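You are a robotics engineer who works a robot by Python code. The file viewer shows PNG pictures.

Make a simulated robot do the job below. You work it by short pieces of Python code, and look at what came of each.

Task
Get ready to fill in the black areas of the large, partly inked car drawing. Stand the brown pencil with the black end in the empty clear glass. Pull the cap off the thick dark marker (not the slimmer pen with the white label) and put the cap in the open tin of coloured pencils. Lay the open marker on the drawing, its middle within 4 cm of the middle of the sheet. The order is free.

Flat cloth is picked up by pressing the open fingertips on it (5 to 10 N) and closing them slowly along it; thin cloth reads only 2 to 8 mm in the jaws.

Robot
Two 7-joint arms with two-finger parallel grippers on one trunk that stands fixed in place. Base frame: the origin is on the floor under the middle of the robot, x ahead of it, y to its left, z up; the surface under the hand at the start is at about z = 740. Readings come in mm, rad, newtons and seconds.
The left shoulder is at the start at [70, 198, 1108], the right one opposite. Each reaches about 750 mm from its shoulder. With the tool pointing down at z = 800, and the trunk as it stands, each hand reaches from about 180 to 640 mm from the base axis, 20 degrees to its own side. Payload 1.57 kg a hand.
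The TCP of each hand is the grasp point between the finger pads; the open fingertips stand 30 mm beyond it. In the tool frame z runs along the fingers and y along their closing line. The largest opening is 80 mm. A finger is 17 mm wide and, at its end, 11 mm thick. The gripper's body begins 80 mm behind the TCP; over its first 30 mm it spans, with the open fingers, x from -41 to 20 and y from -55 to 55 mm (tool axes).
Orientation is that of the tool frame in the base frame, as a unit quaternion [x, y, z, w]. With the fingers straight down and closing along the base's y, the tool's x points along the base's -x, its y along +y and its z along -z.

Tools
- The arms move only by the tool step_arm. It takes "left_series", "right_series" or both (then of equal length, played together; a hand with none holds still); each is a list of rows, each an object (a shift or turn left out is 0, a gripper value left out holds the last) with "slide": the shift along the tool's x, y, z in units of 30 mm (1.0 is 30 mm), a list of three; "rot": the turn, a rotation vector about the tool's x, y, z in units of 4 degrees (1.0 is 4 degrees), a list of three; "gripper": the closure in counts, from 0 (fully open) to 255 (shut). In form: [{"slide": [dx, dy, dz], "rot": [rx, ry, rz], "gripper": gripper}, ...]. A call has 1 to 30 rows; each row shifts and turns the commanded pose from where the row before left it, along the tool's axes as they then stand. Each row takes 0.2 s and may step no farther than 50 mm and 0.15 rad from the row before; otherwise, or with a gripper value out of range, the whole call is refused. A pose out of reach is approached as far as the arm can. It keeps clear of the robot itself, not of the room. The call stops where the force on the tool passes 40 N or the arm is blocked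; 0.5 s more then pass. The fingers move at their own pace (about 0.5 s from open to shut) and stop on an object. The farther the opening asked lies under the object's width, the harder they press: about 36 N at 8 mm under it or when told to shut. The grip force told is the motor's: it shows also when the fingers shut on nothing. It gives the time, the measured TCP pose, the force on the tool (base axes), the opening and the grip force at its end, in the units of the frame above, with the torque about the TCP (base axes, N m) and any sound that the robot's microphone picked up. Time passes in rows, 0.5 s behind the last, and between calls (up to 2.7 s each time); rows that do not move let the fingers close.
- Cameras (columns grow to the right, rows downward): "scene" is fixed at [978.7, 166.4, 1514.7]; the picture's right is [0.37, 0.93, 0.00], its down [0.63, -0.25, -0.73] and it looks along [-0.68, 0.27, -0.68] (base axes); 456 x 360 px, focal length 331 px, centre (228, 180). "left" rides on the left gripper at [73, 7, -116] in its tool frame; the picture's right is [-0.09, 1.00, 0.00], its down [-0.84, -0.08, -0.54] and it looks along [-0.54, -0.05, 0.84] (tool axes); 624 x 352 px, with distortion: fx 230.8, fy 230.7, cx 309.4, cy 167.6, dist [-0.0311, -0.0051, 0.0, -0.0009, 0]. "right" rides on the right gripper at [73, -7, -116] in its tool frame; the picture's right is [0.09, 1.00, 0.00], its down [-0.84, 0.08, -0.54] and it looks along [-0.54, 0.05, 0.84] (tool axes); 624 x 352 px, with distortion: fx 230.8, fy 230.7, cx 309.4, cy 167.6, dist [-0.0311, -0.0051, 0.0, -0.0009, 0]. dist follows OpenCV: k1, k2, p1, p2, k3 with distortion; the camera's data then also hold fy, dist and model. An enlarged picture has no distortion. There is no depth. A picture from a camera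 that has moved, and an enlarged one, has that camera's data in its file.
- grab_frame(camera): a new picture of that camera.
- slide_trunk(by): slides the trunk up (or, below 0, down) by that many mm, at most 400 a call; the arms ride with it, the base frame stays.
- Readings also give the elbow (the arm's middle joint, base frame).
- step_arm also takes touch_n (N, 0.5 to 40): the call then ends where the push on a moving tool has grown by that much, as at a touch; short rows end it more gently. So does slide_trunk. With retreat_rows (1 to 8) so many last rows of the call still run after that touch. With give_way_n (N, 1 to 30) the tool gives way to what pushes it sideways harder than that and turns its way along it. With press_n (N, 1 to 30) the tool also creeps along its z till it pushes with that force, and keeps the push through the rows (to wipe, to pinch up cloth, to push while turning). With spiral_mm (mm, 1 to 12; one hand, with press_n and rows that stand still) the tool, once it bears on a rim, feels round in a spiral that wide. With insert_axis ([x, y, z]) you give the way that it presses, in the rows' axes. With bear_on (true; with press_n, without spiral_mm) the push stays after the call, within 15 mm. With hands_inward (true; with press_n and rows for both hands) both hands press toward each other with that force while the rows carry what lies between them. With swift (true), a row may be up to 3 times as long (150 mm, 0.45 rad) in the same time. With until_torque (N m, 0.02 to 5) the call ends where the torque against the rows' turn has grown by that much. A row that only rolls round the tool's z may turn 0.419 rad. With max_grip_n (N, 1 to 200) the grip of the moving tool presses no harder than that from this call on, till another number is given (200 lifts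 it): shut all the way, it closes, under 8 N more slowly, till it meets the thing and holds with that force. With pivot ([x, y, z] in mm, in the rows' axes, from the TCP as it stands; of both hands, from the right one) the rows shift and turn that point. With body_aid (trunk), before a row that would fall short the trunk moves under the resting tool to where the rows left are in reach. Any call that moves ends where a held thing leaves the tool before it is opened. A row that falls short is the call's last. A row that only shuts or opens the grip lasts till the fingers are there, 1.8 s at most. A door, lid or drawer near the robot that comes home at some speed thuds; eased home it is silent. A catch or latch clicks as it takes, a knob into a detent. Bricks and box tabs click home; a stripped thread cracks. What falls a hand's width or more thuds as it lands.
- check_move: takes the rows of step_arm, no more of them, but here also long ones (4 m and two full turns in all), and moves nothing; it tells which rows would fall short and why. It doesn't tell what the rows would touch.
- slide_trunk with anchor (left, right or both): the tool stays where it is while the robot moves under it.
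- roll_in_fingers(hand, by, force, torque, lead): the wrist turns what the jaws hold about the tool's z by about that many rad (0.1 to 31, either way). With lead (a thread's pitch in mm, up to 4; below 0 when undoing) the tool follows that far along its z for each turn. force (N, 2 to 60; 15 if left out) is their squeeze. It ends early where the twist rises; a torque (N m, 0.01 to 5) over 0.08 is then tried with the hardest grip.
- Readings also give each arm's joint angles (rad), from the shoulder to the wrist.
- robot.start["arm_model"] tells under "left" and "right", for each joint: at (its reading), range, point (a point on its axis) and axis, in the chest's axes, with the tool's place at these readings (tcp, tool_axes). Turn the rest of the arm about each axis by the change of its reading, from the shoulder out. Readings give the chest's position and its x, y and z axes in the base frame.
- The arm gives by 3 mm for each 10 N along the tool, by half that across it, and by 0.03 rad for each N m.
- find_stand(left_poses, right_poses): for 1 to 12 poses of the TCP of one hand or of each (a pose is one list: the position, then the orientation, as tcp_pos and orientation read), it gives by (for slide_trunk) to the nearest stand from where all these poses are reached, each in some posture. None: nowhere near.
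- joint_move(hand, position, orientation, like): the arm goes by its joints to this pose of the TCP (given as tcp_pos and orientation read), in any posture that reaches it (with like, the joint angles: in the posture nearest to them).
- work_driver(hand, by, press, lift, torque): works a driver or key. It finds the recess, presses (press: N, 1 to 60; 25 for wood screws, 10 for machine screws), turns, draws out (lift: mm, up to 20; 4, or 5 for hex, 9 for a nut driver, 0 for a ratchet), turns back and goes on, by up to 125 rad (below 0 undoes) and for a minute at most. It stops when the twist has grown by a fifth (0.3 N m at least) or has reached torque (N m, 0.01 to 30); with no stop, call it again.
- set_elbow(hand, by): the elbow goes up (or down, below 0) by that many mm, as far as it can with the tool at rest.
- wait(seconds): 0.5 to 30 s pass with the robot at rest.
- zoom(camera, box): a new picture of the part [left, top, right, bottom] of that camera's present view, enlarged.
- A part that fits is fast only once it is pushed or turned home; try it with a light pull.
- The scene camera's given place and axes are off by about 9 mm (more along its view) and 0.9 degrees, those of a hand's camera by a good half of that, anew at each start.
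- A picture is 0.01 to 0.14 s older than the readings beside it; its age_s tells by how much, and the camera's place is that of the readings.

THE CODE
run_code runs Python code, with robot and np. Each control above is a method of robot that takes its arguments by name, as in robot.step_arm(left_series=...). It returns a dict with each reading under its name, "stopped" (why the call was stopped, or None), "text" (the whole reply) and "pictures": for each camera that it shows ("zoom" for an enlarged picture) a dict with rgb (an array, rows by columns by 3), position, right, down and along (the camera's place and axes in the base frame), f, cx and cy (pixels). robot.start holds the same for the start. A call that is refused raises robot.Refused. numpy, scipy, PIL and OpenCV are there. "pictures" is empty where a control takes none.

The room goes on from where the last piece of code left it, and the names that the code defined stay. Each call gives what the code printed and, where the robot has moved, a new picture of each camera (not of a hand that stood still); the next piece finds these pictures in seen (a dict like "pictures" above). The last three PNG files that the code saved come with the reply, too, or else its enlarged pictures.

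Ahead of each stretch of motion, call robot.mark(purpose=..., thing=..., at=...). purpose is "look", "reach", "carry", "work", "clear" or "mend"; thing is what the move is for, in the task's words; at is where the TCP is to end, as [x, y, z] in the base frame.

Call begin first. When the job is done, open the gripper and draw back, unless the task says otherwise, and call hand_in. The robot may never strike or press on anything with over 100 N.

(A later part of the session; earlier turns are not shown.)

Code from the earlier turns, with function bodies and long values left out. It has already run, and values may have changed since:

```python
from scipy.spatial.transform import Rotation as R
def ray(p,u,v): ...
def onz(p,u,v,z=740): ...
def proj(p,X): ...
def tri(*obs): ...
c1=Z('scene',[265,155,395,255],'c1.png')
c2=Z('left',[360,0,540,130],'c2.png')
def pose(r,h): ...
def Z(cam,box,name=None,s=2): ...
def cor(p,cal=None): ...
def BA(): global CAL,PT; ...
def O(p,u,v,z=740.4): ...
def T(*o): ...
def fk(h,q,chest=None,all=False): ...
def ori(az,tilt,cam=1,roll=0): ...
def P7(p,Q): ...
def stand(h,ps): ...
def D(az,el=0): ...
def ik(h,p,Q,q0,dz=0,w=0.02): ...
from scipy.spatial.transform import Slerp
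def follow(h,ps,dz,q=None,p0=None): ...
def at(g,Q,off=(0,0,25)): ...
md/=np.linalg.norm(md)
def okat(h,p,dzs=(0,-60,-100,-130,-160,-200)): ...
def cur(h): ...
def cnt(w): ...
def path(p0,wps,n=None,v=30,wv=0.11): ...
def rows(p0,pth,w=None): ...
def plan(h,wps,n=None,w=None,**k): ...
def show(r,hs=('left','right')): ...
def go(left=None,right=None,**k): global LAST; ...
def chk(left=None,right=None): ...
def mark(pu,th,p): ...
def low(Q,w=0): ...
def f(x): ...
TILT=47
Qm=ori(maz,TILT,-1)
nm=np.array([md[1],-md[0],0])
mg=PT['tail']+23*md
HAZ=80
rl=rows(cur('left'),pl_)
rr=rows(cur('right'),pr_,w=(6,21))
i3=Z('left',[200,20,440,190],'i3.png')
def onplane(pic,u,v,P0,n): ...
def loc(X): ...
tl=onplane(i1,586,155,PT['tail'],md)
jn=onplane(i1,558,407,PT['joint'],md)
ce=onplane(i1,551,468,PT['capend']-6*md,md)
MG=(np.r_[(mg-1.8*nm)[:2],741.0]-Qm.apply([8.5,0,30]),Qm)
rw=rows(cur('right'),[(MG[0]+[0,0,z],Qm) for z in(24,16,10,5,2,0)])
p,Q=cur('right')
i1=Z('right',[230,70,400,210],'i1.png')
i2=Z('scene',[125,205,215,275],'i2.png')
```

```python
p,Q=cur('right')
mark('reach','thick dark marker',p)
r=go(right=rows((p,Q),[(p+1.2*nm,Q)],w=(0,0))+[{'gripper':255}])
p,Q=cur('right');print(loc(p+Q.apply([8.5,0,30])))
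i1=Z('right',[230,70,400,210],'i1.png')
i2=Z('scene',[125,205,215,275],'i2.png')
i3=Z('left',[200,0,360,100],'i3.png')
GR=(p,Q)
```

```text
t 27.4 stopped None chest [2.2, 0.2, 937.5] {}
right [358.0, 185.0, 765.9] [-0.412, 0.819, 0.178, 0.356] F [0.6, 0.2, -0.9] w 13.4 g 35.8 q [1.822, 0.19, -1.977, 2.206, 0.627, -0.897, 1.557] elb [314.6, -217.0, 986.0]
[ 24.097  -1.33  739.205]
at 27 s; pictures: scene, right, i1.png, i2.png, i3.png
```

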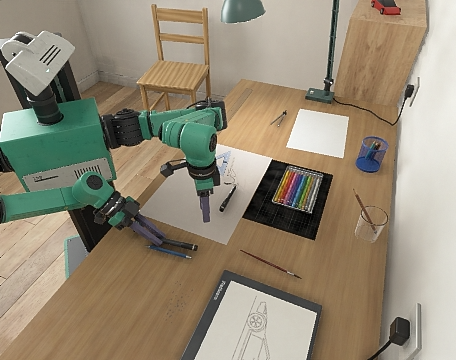

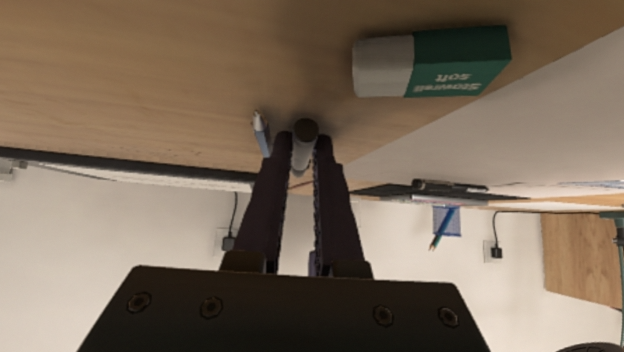

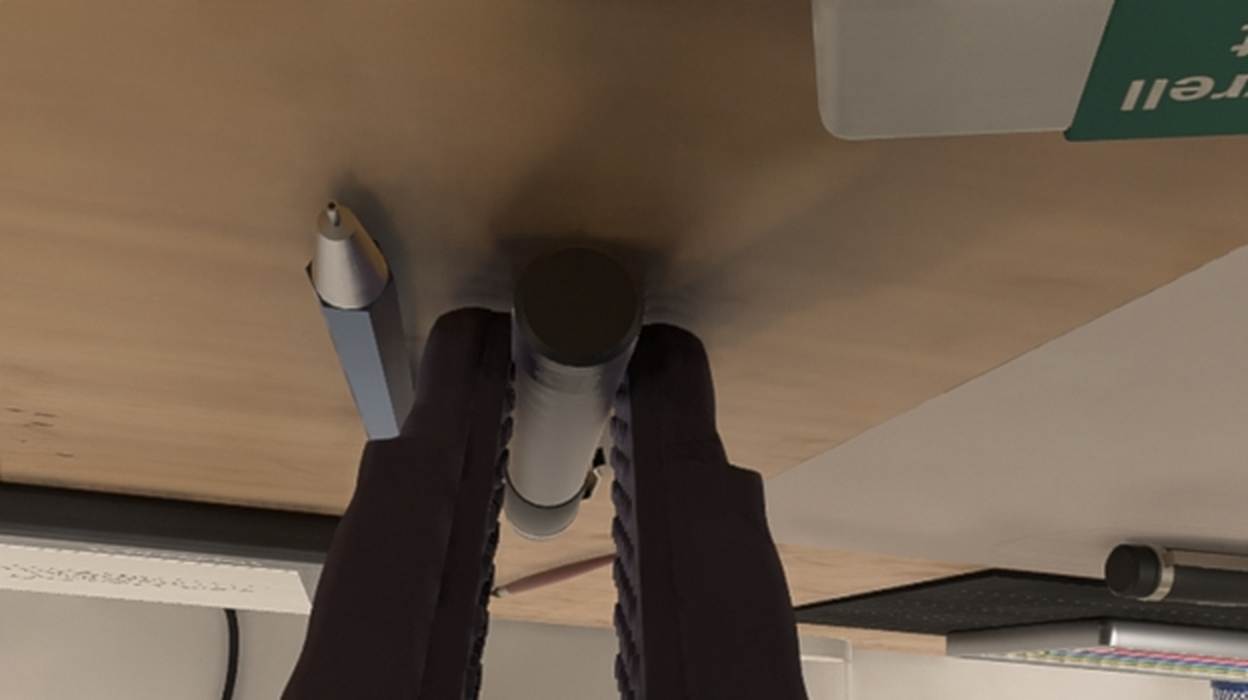

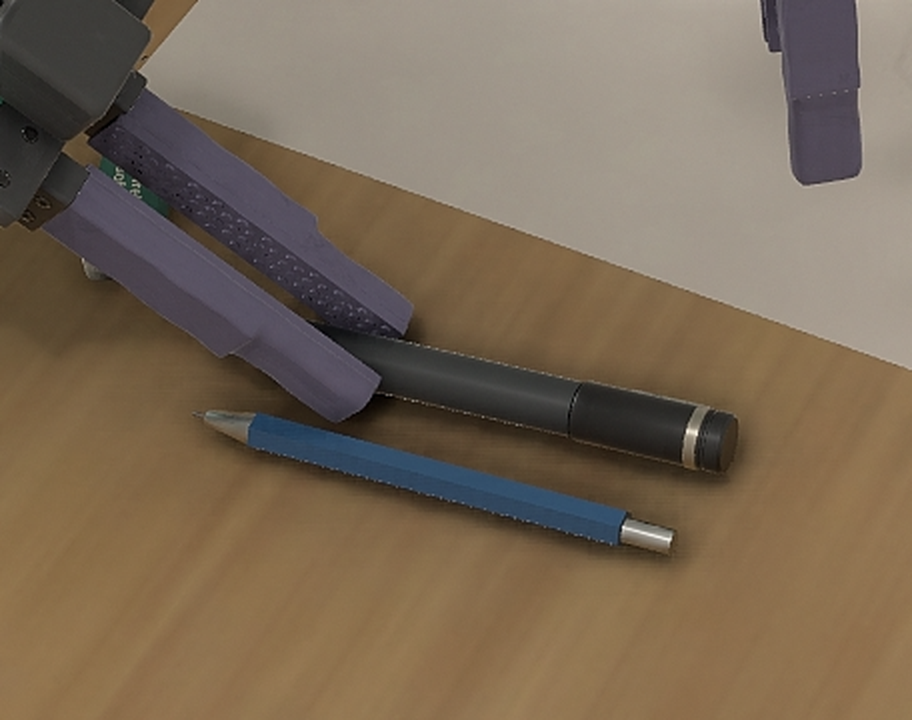

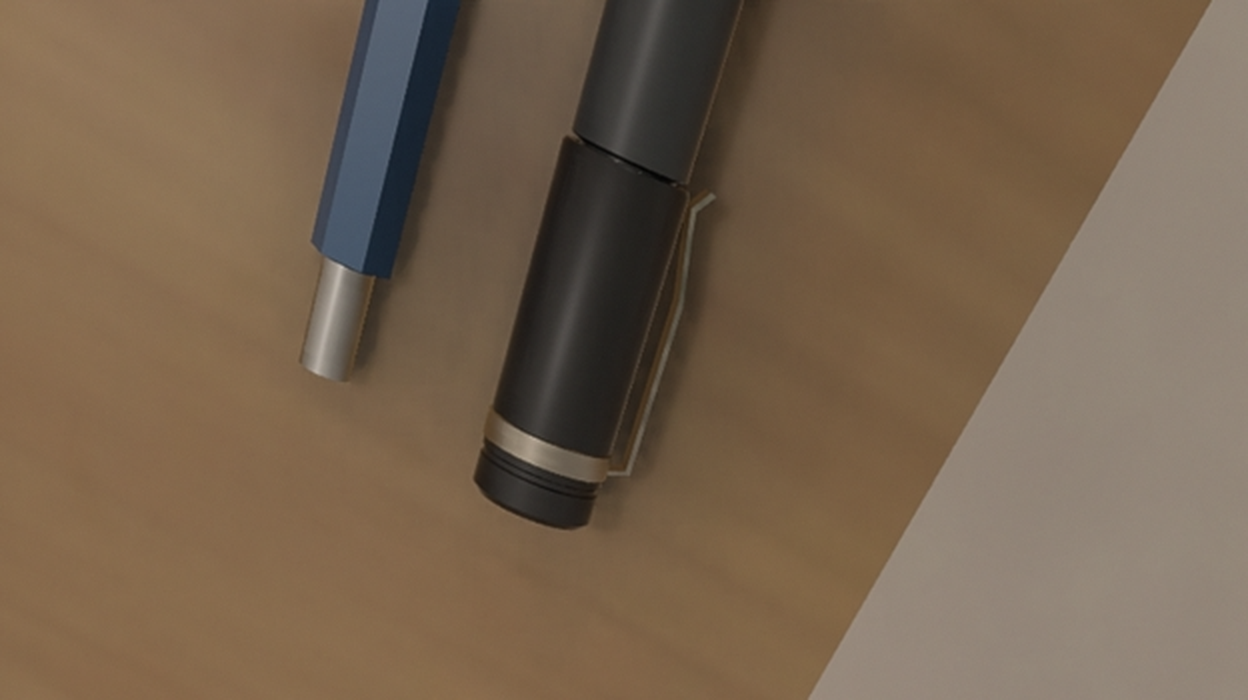

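```python
p,Q=cur('right')
gT=np.array([8.5,0,30])+Q.inv().apply([0,0,7.5]);gT[1]=0;aT=Q.inv().apply(md);print(gT,aT)
HG=np.array([386,236,802.]);HOLD=at(HG,ori(HAZ,TILT,-1,-42),gT)
pth=path((p,Q),[(p+[0,0,22],Q),HOLD])
rw=rows((p,Q),pth);print(len(rw));chk(right=rw)
mark('carry','thick dark marker',HOLD[0])
r=go(right=rw)
j1=Z('right',[230,70,400,250],'j1.png')
j2=Z('scene',[155,185,235,255],'j2.png')
j3=Z('left',[190,0,430,190],'j3.png')
p,Q=cur('right')
for g in(j1,j2,j3):print([proj(cor(g),p+Q.apply(gT+aT*(s-24))).round() for s in(0,91,134)])
```

```text
[ 3.021  0.    24.879] [-0.683 -0.001  0.731]
13
every row is in reach
t 30.3 stopped None chest [1.8, 1.4, 937.3] {}
right [371.0, 222.2, 816.6] [0.658, -0.566, 0.012, -0.496] F [0.0, 0.1, -0.1] w 13.3 g 36.0 q [2.079, 0.012, -2.07, 2.119, 0.443, -0.867, 1.122] elb [296.6, -177.1, 1049.2]
[array([587., 218.]), array([566., 350.]), array([562., 381.])]
[array([133., 459.]), array([482., 404.]), array([643., 378.])]
[array([ 561., -250.]), array([614., 365.]), array([630., 546.])]
at 30 s; pictures: scene, right, j1.png, j2.png, j3.png
```

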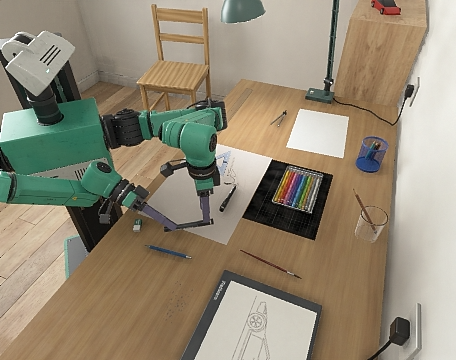

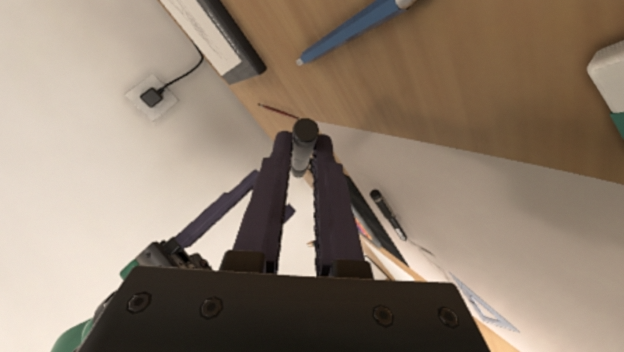

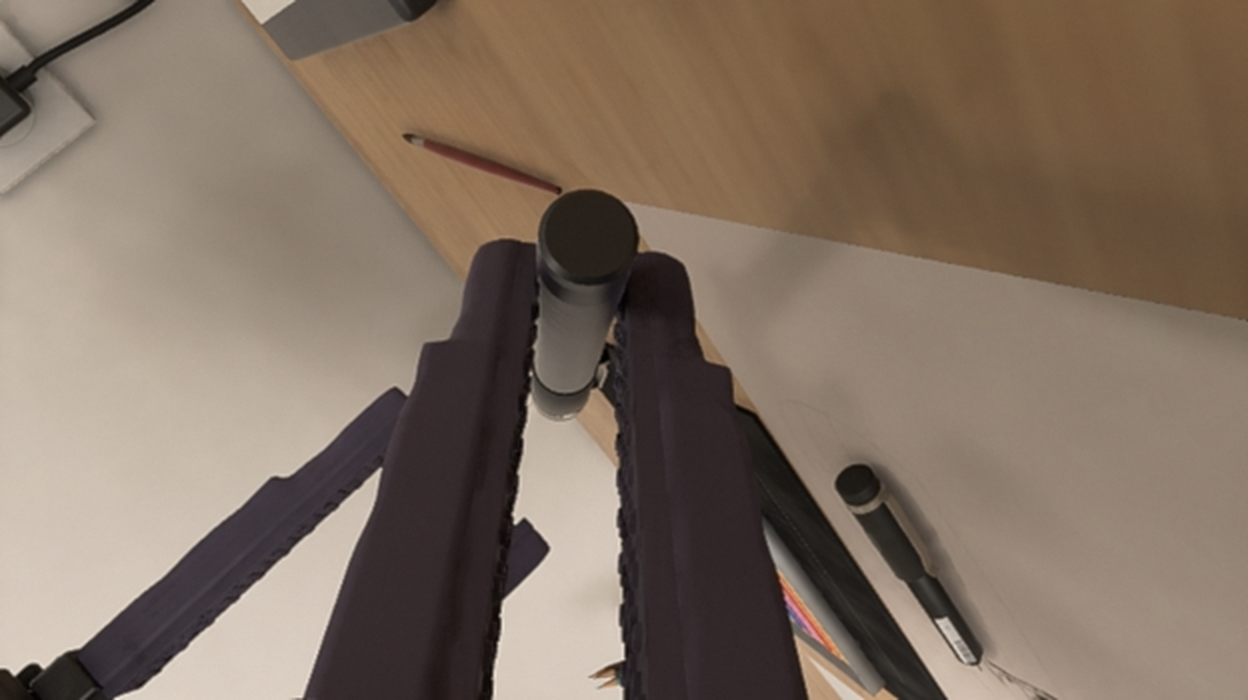

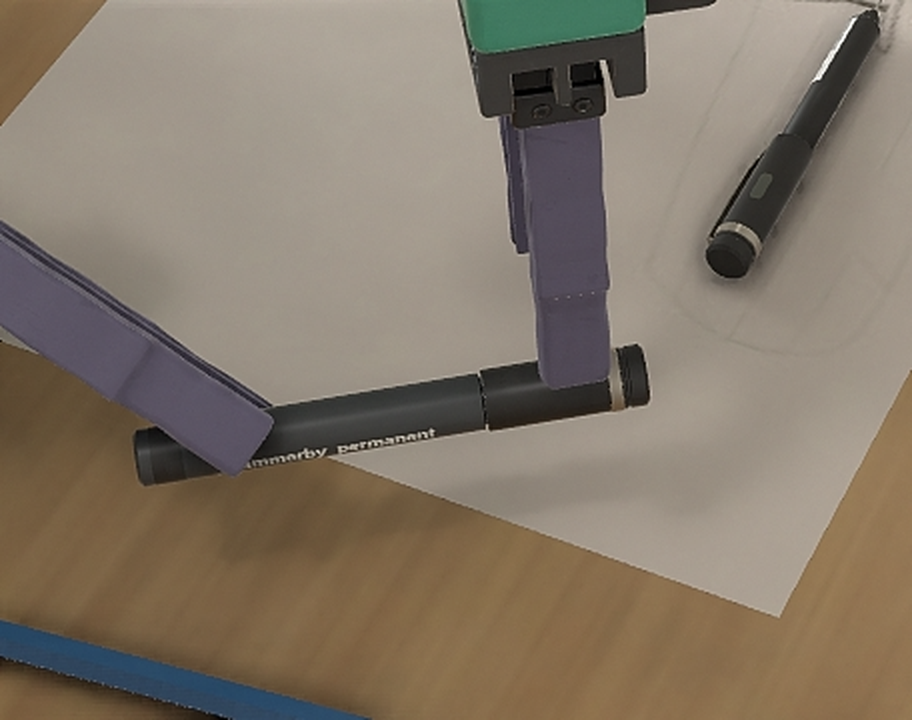

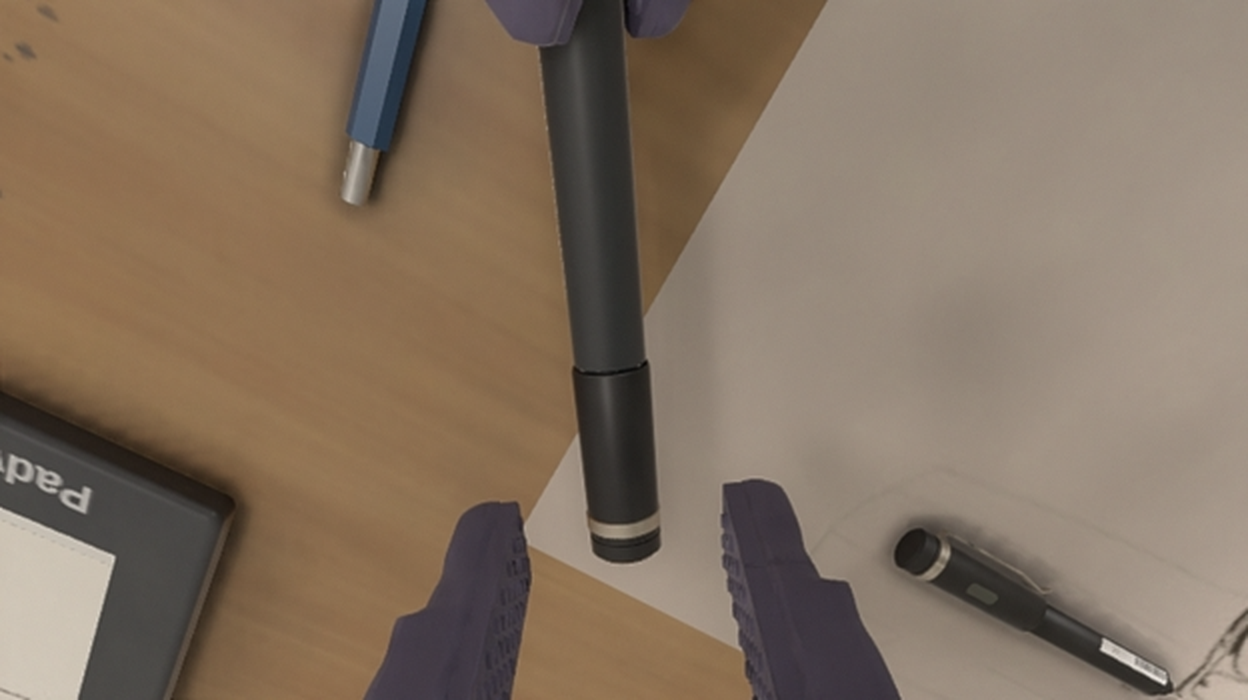

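```python
J,e=T((j2,483,400),(j3,611,367));E,e2_=T((j2,644,374),(j3,627,548));print(J,e,E,e2_)
p,Q=cur('right');print([ (p+Q.apply(gT+aT*(s-24))).round(1) for s in(24,91,134)])
pL,QL=cur('left');print('finger mid',proj(cor(j3),pL+QL.apply([8.5,0,30])),'seen',(519+723)/2,(503+484)/2)
ax=E-(p+Q.apply(gT));ax/=np.linalg.norm(ax);haz=np.degrees(np.arctan2(ax[1],ax[0]));print(ax,haz)
CC=J+20.5*ax
CAPP=at(CC,ori(haz,0,-1),(0,0,23.5));print(CAPP[0])
rw=plan('left',[CAPP],n=5,w=(0,28));chk(rw)
mark('reach','cap of the thick dark marker',CAPP[0])
r=go(left=rw)
j1=Z('right',[230,90,400,230],'j1.png')
j2=Z('scene',[165,190,230,245],'j2.png')
j3=Z('left',[230,70,390,200],'j3.png')
```

```text
[399.  301.8 804.5] [0.3, 0.3] [406.5 343.9 804.4] [0.5, 0.5]
[array([386.5, 235.8, 802.3]), array([398.4, 301.8, 802.5]), array([406. , 344.1, 802.6])]
finger mid [620.115 490.854] seen 621.0 493.5
[0.182 0.983 0.019] 79.49154255103255
[402.738 321.953 828.387]
every row is in reach
t 32.5 stopped None chest [1.8, 1.3, 937.3] {}
left [403.2, 322.2, 828.5] [-0.64, 0.768, 0.003, -0.002] F [0.5, -1.2, -0.7] w 27.0 g 0.1 q [1.806, 1.379, -1.463, 2.073, 1.782, -1.852, 2.115] elb [140.7, 441.0, 957.2]
at 33 s; pictures: scene, left, j1.png, j2.png, j3.png
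```

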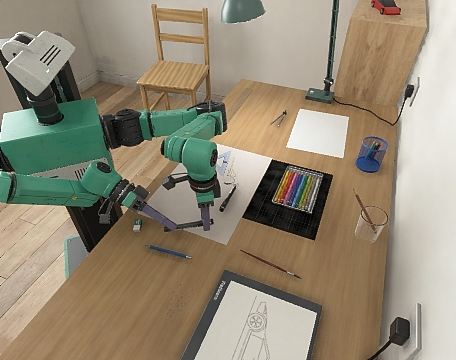

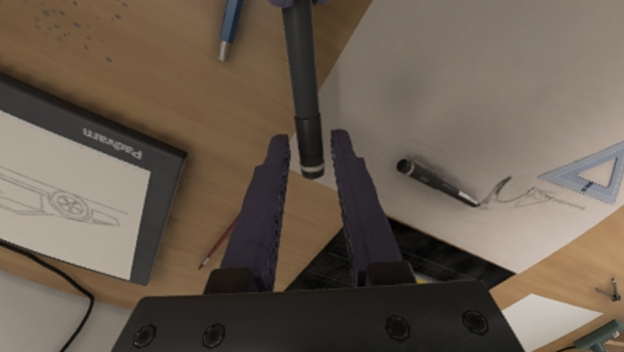

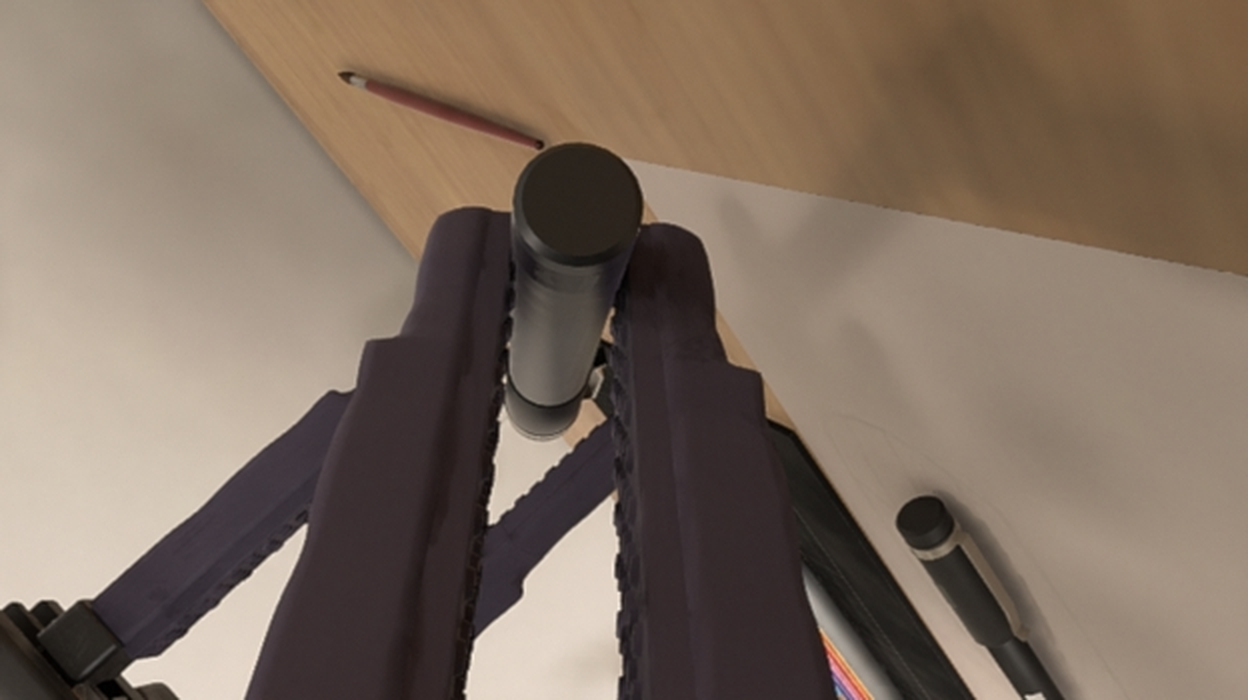

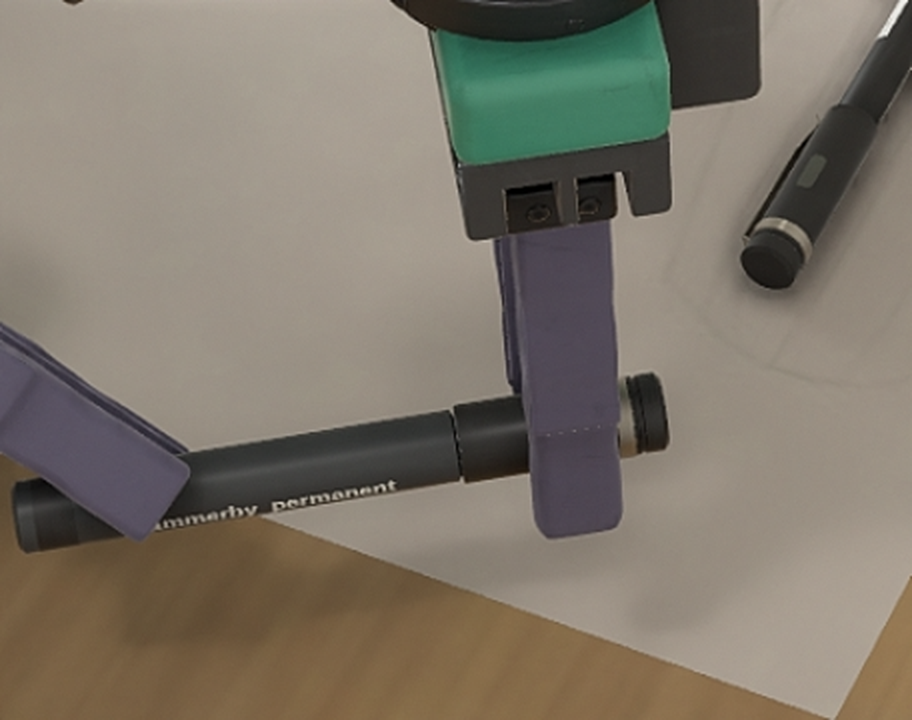

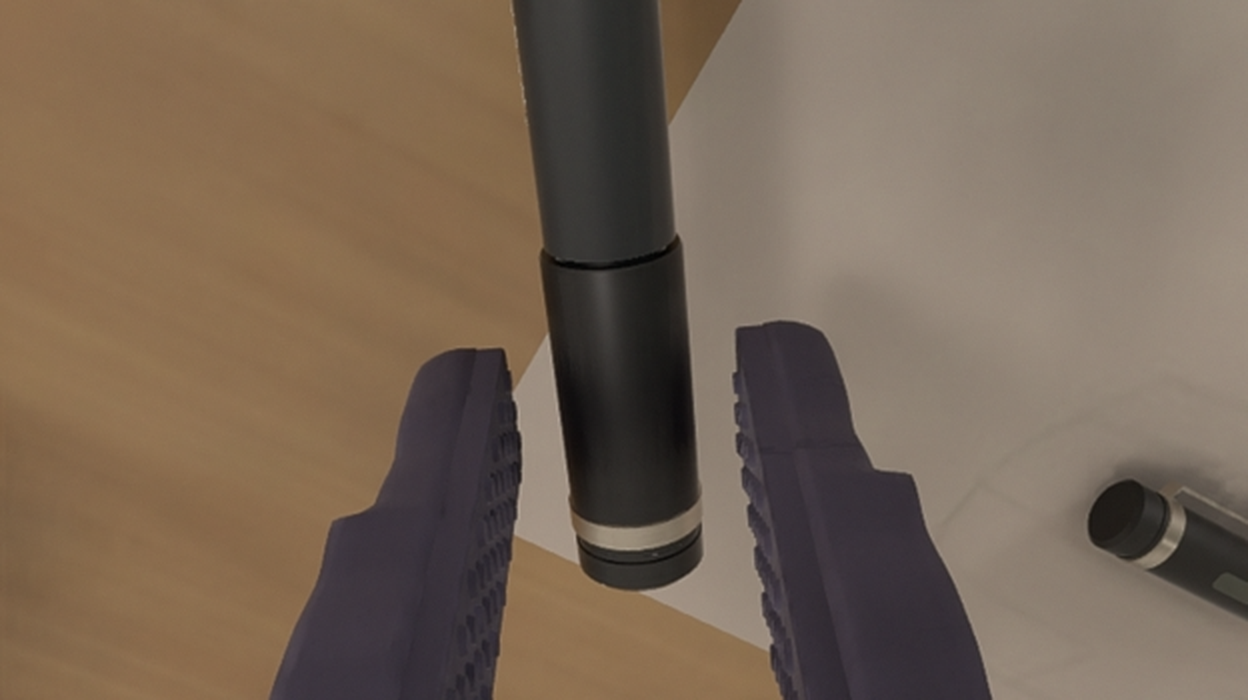

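```python
mark('reach','cap of the thick dark marker',cur('left')[0])
r=go(left=[{'gripper':255}],max_grip_n=200);show(r,['right']);print(r['left_torque'],r['right_torque'])
j1=Z('right',[230,90,400,230],'j1.png')
j2=Z('scene',[165,190,230,245],'j2.png')
j3=Z('left',[230,70,390,200],'j3.png')
```

```text
t 33.2 stopped None chest [1.8, 1.3, 937.3] {}
left [402.4, 319.9, 827.9] [-0.64, 0.768, 0.003, -0.003] F [-0.2, -0.2, -0.5] w 15.7 g 36.6 q [1.806, 1.379, -1.461, 2.075, 1.784, -1.852, 2.117] elb [140.7, 441.0, 957.2]
t 33.2 stopped None chest [1.8, 1.3, 937.3] {}
right [371.1, 222.0, 816.6] [0.658, -0.567, 0.012, -0.495] F [0.4, -0.5, -0.5] w 13.3 g 35.9 q [2.079, 0.012, -2.07, 2.119, 0.443, -0.866, 1.124] elb [296.6, -177.1, 1049.2]
[0.02, -0.01, -0.05] [-0.02, 0.02, 0.01]
at 33 s; pictures: scene, left, j1.png, j2.png, j3.png
```

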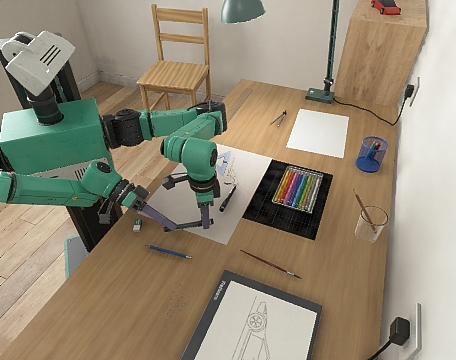

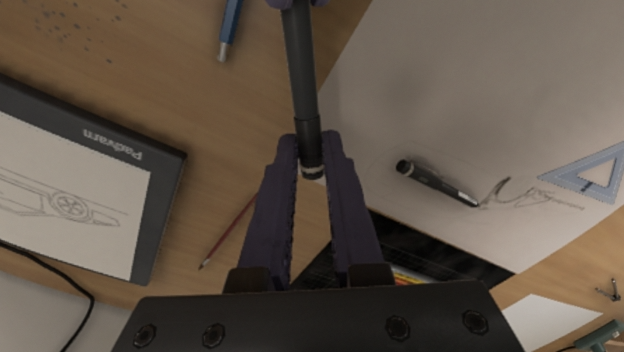

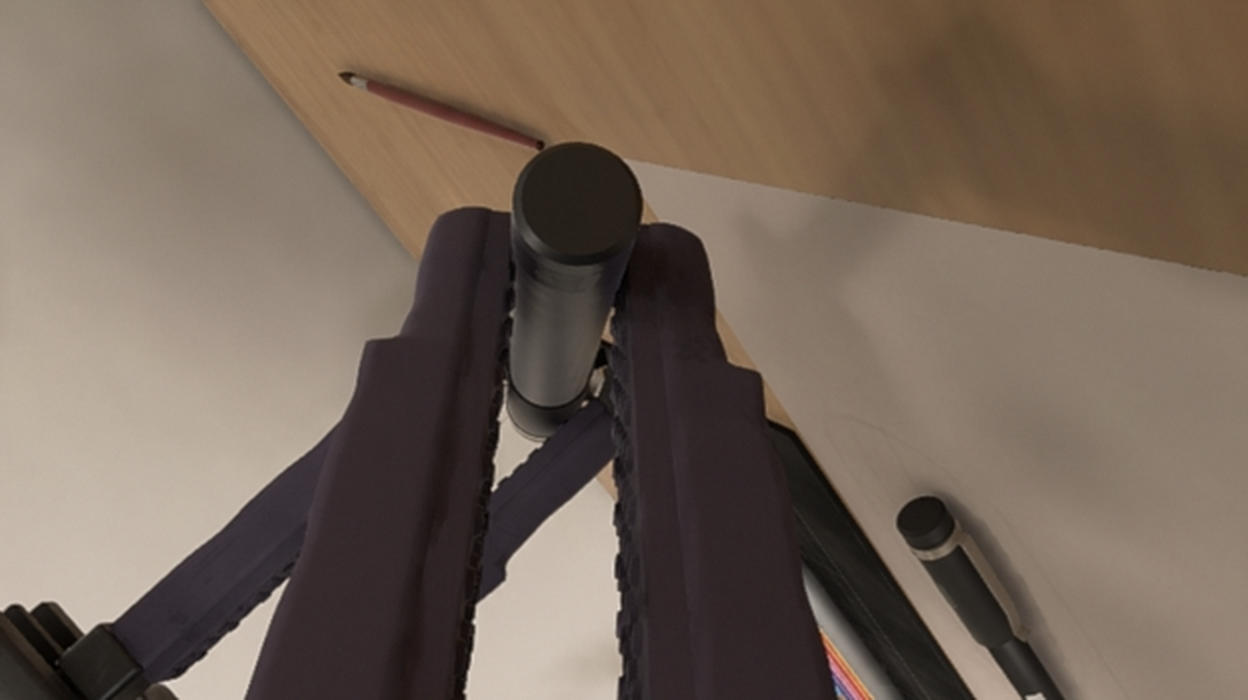

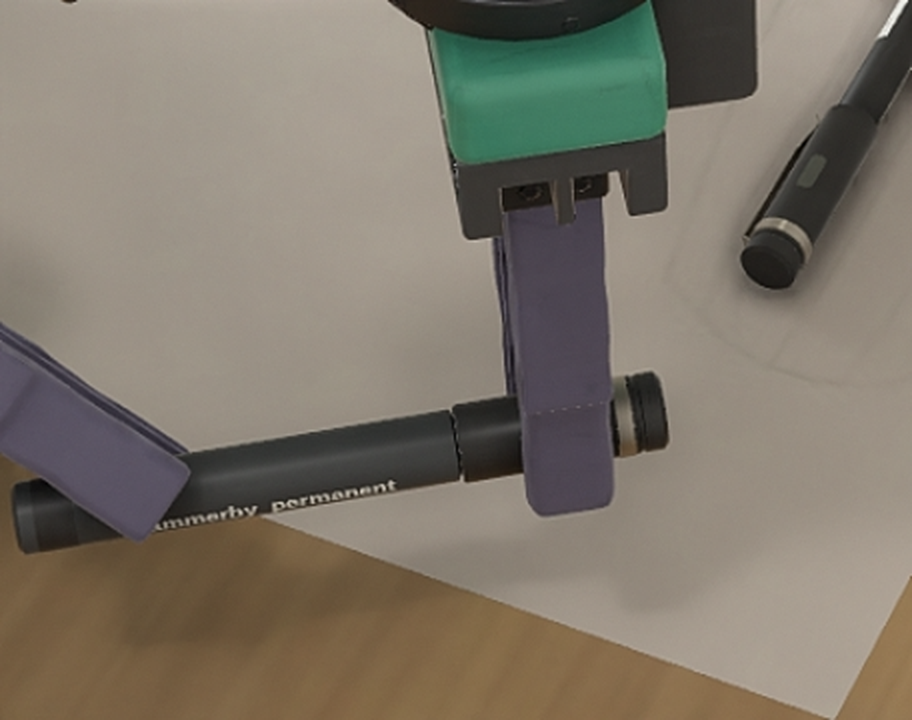

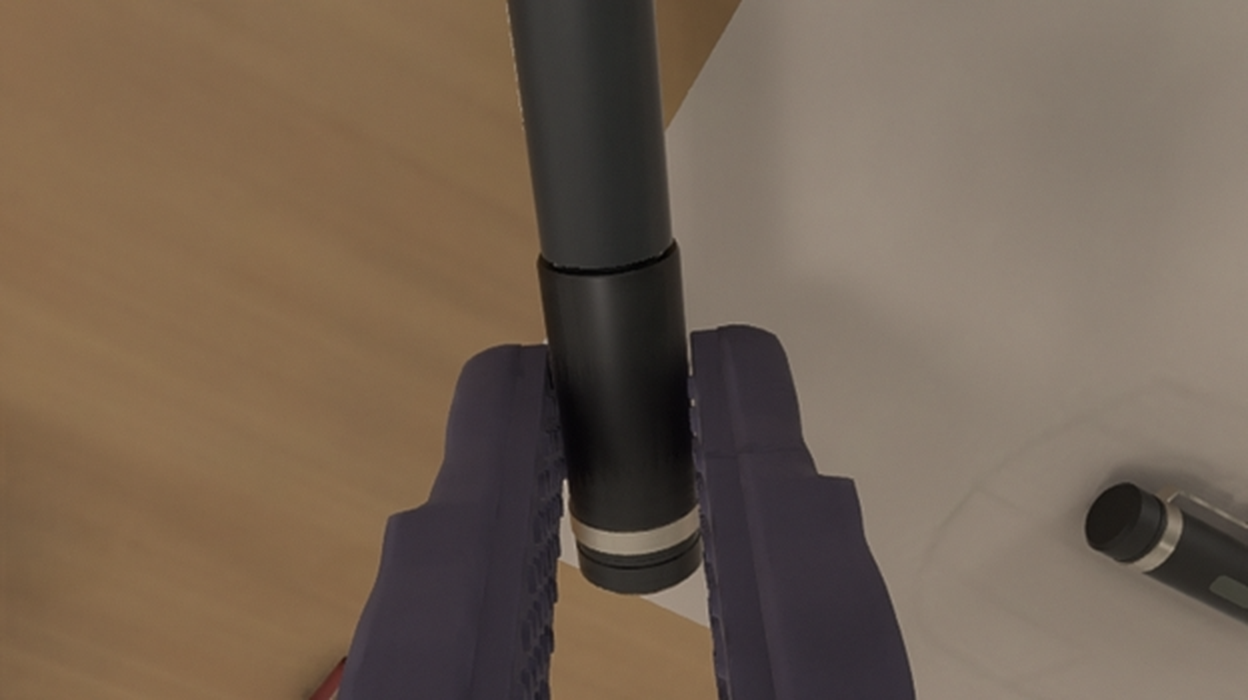

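```python
p,Q=cur('left')
a_=np.array([ax[0],ax[1],0.012])
pth=[(p+a_*s,Q) for s in(2,4,6,8,10,12.5,15.5,20,27,36,46,54,58)]
rw=rows((p,Q),pth);chk(rw)
mark('work','cap of the thick dark marker',pth[-1][0])
r=go(left=rw);show(r,['right']);print(r['text'][-250:])
k1=Z('right',[230,90,400,230],'k1.png')
k2=Z('scene',[160,175,250,250],'k2.png')
k3=Z('left',[190,0,430,200],'k3.png')
```

```text
every row is in reach
t 36.0 stopped None chest [1.8, 1.5, 937.3] {'heard': 'pop'}
left [412.3, 379.3, 828.9] [-0.64, 0.768, 0.002, -0.005] F [0.4, 0.0, 0.1] w 15.7 g 36.4 q [1.778, 1.408, -1.452, 1.911, 1.719, -1.871, 1.915] elb [136.1, 440.9, 951.1]
t 36.0 stopped None chest [1.8, 1.5, 937.3] {'heard': 'pop'}
right [370.9, 222.1, 816.5] [0.658, -0.566, 0.012, -0.496] F [0.3, 0.0, -0.3] w 13.3 g 36.2 q [2.079, 0.012, -2.07, 2.119, 0.443, -0.867, 1.124] elb [296.6, -177.1, 1049.2]
, -177.1, 1049.2]
left joints allow a turn about the tool's z of: [4.887, -1.047]
trunk travel left (down, up): [-511.0, 429.0]
chest position: [1.8, 1.5, 937.3]
chest axes: [[1.0, 0.0, -0.0022], [0.0, 1.0, -0.0017], [0.0022, 0.0017, 1.0]]
heard: pop
at 36 s; pictures: scene, left, k1.png, k2.png, k3.png
```

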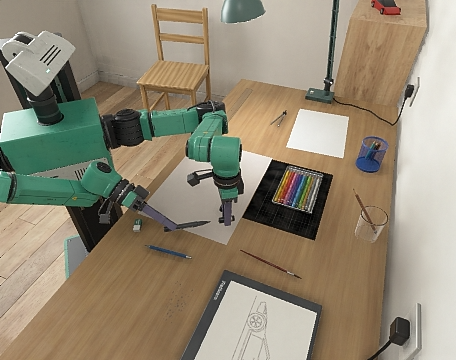

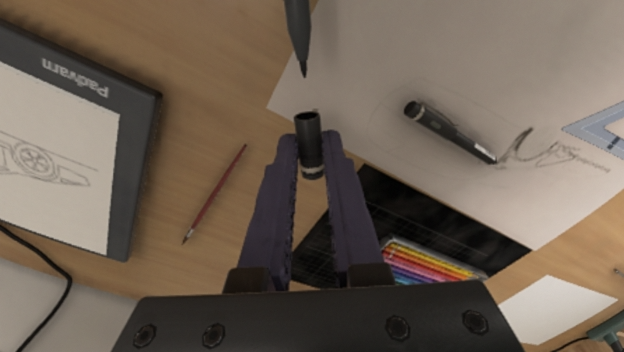

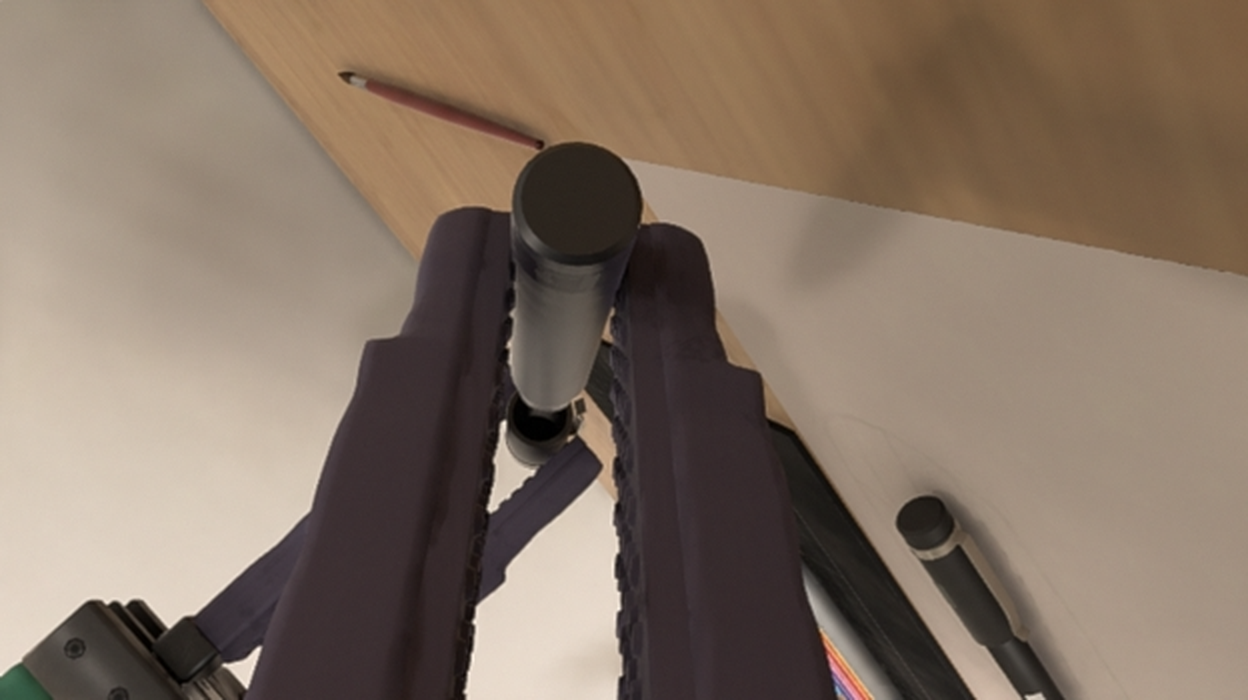

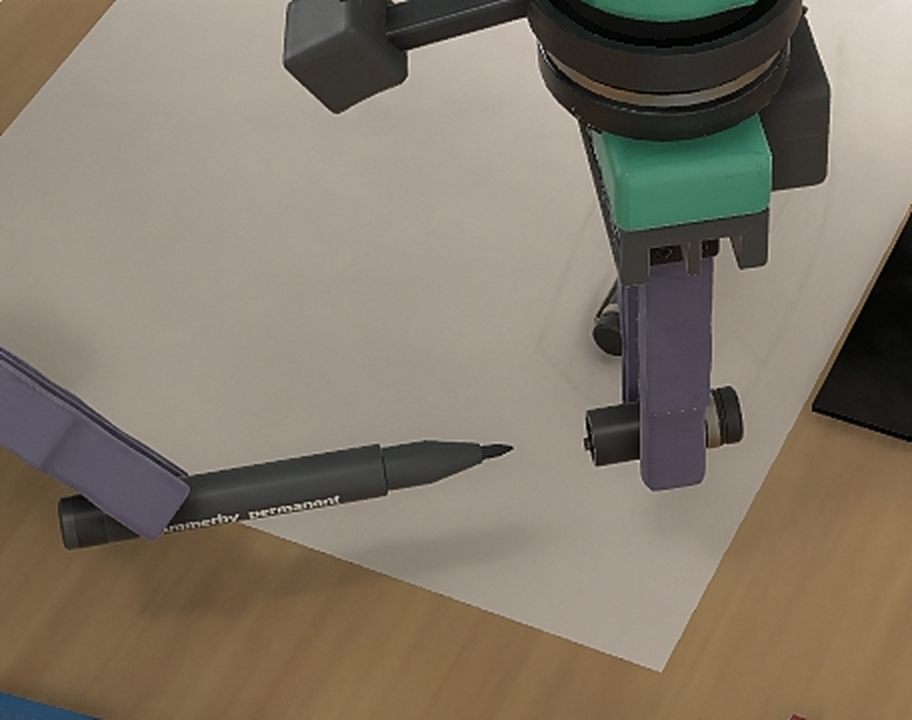

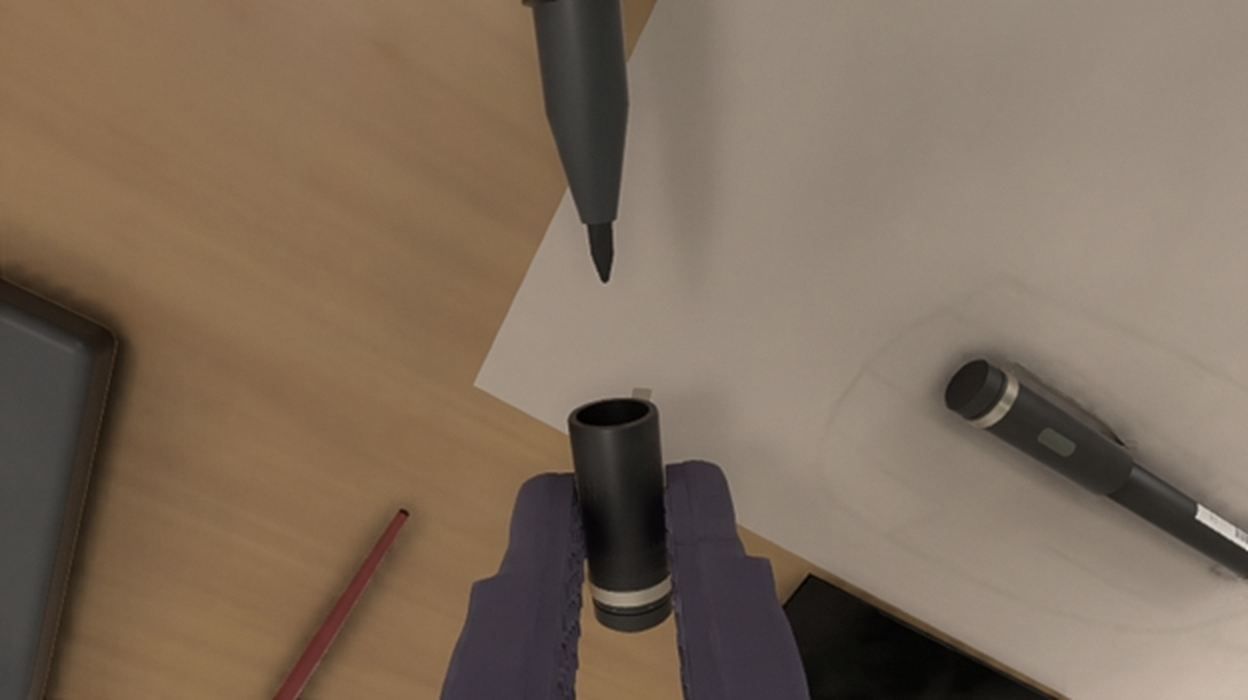

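```python
p,Q=cur('right');N,e=T((k2,513,449),(k3,605,283));nibT=Q.inv().apply(N-p);print('nib',N,e,nibT,(nibT-gT)@aT)
pL,QL=cur('left')
print('cap mouth',QL.inv().apply(T((k2,589,438),(k3,613,412))[0]-pL),'cap end',QL.inv().apply(T((k2,738,415),(k3,632,614))[0]-pL))
print('rings',T((c1,162,339),(c2,353,488)),T((c1,245,361),(c2,418,549)))
u=(PT['tin d']-PT['tin a']+PT['tin c']-PT['tin b']);u[2]=0;u/=np.linalg.norm(u);taz=np.degrees(np.arctan2(u[1],u[0]));print(taz)
ga=O(c2,345,514,751);gb=O(c2,718,150,751);print(ga,gb,(ga+gb)/2,np.degrees(np.arctan2(*(gb-ga)[1::-1])))
TC=ga+(gb-ga)*0.5
TINP=at(np.r_[TC[:2],765],ori(taz,0,-1),(0,0,23.5));print(TINP[0])
above=(TINP[0]+[0,0,16],TINP[1])
sl=Slerp([0,1],R.concatenate([QL,TINP[1]]))
midp=pL*.2+above[0]*.8;midp[2]=826
rw=plan('left',[(midp,sl(.85)),above]);print(len(rw));chk(rw+rows(above,[(TINP[0]-[0,0,6],TINP[1])]))
```

```text
nib [406.  337.5 805.5] [0.3, 0.3] [-68.781  -3.02   99.651] 103.65796393232486
cap mouth [20.451 -2.261 23.085] cap end [-22.892  -2.445  22.661]
rings (array([378. , 599.5, 753.9]), [0.2, 0.2]) (array([403.2, 627. , 754.1]), [0.2, 0.2])
135.21080322238174
[388.237 598.684 751.   ] [281.234 703.987 751.   ] [334.736 651.336 751.   ] 135.45857229617184
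[334.736 651.336 788.5  ]
14
every row is in reach
at 36 s; pictures: scene
```

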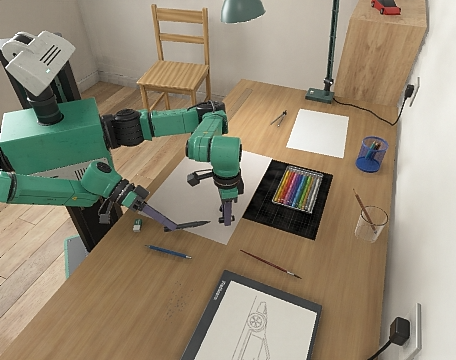

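```python
mark('carry','cap of the thick dark marker',TINP[0])
r=go(left=rw)
l1=Z('left',[190,40,430,230],'l1.png')
l2=Z('scene',[260,150,335,215],'l2.png')
```

```text
t 39.1 stopped None chest [1.2, 2.7, 938.5] {}
left [335.8, 651.3, 804.4] [0.924, -0.383, 0.004, -0.003] F [-0.5, -0.2, 0.6] w 15.7 g 36.2 q [1.756, 1.45, -1.477, 0.979, 1.433, -1.801, 1.869] elb [123.0, 442.6, 953.0]
at 39 s; pictures: scene, left, l1.png, l2.png
```

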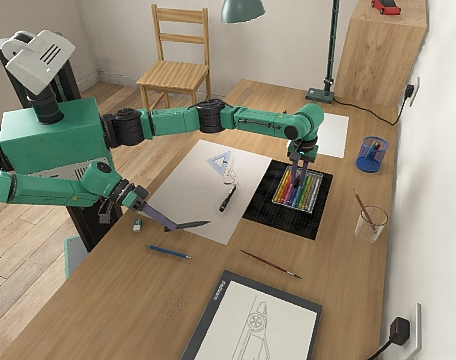

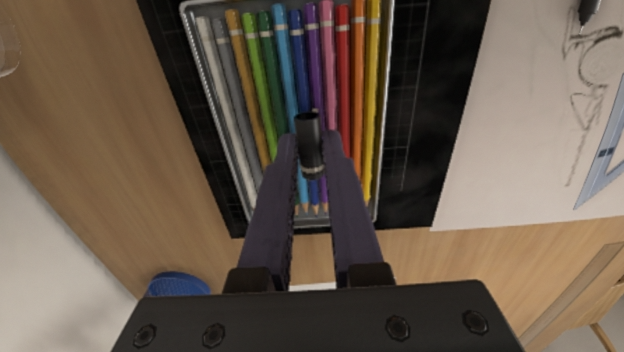

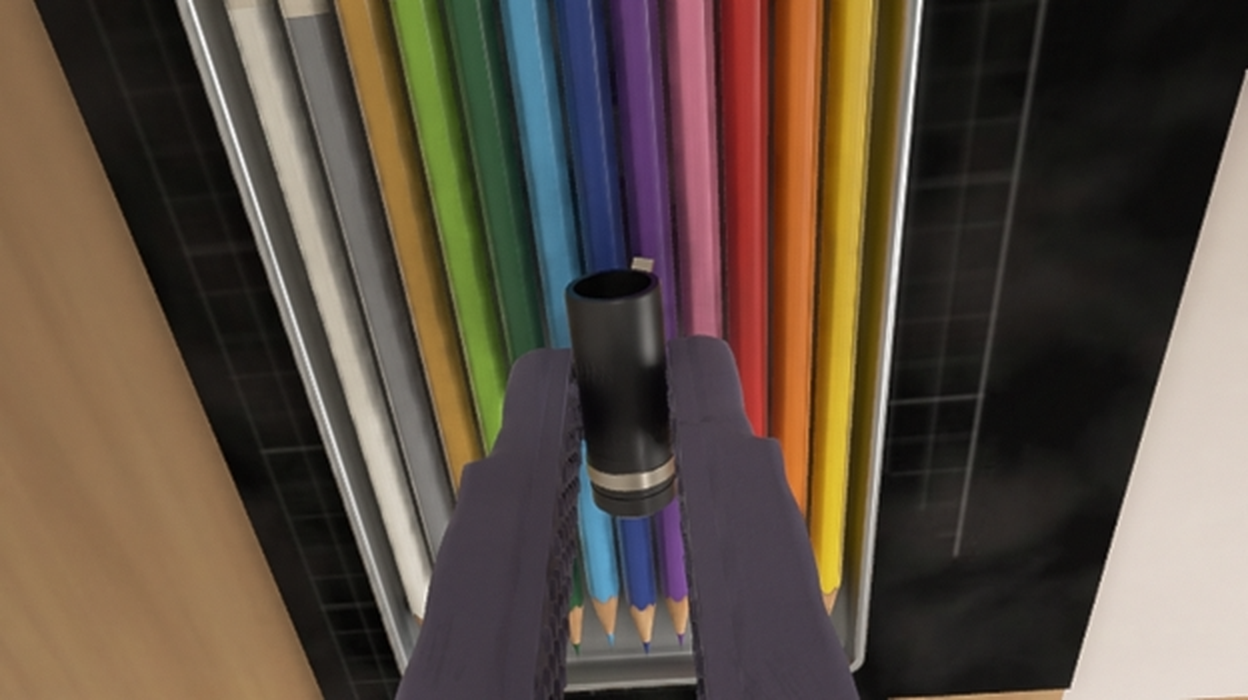

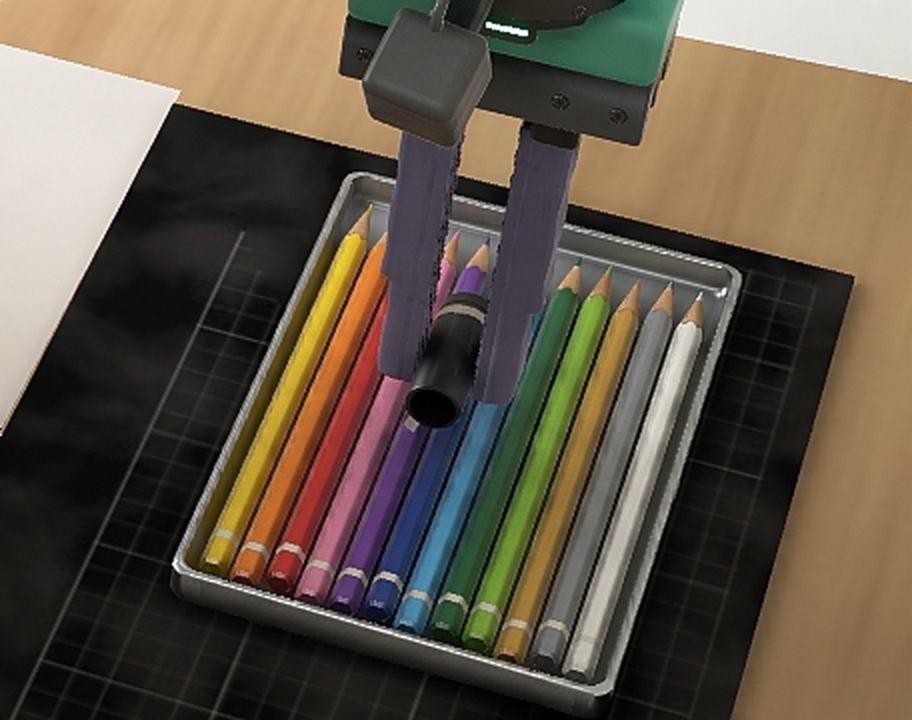

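```python
p,Q=cur('left')
pth=[(np.r_[TINP[0][:2],z],Q) for z in(799,794,791,789.5,788.5,787.5,786.5,785.5,784.5,783.5,782.5)]
mark('carry','cap of the thick dark marker',TINP[0])
r=go(left=rows((p,Q),pth),touch_n=2.5)
l1=Z('left',[190,40,430,230],'l1.png')
l2=Z('scene',[260,150,335,215],'l2.png')
```

```text
t 41.2 stopped stopped in row 8 (left hand): the force on the tool changed by as much as was asked; the commanded pose now lies on the row's line, as far along as the tool got chest [1.2, 2.4, 938.5] {}
left [335.9, 651.2, 789.5] [0.924, -0.383, 0.004, -0.003] F [0.4, -0.6, 0.8] w 15.7 g 35.8 q [1.712, 1.471, -1.489, 1.004, 1.463, -1.754, 1.878] elb [123.4, 446.2, 947.7]
at 41 s; pictures: scene, left, l1.png, l2.png
```

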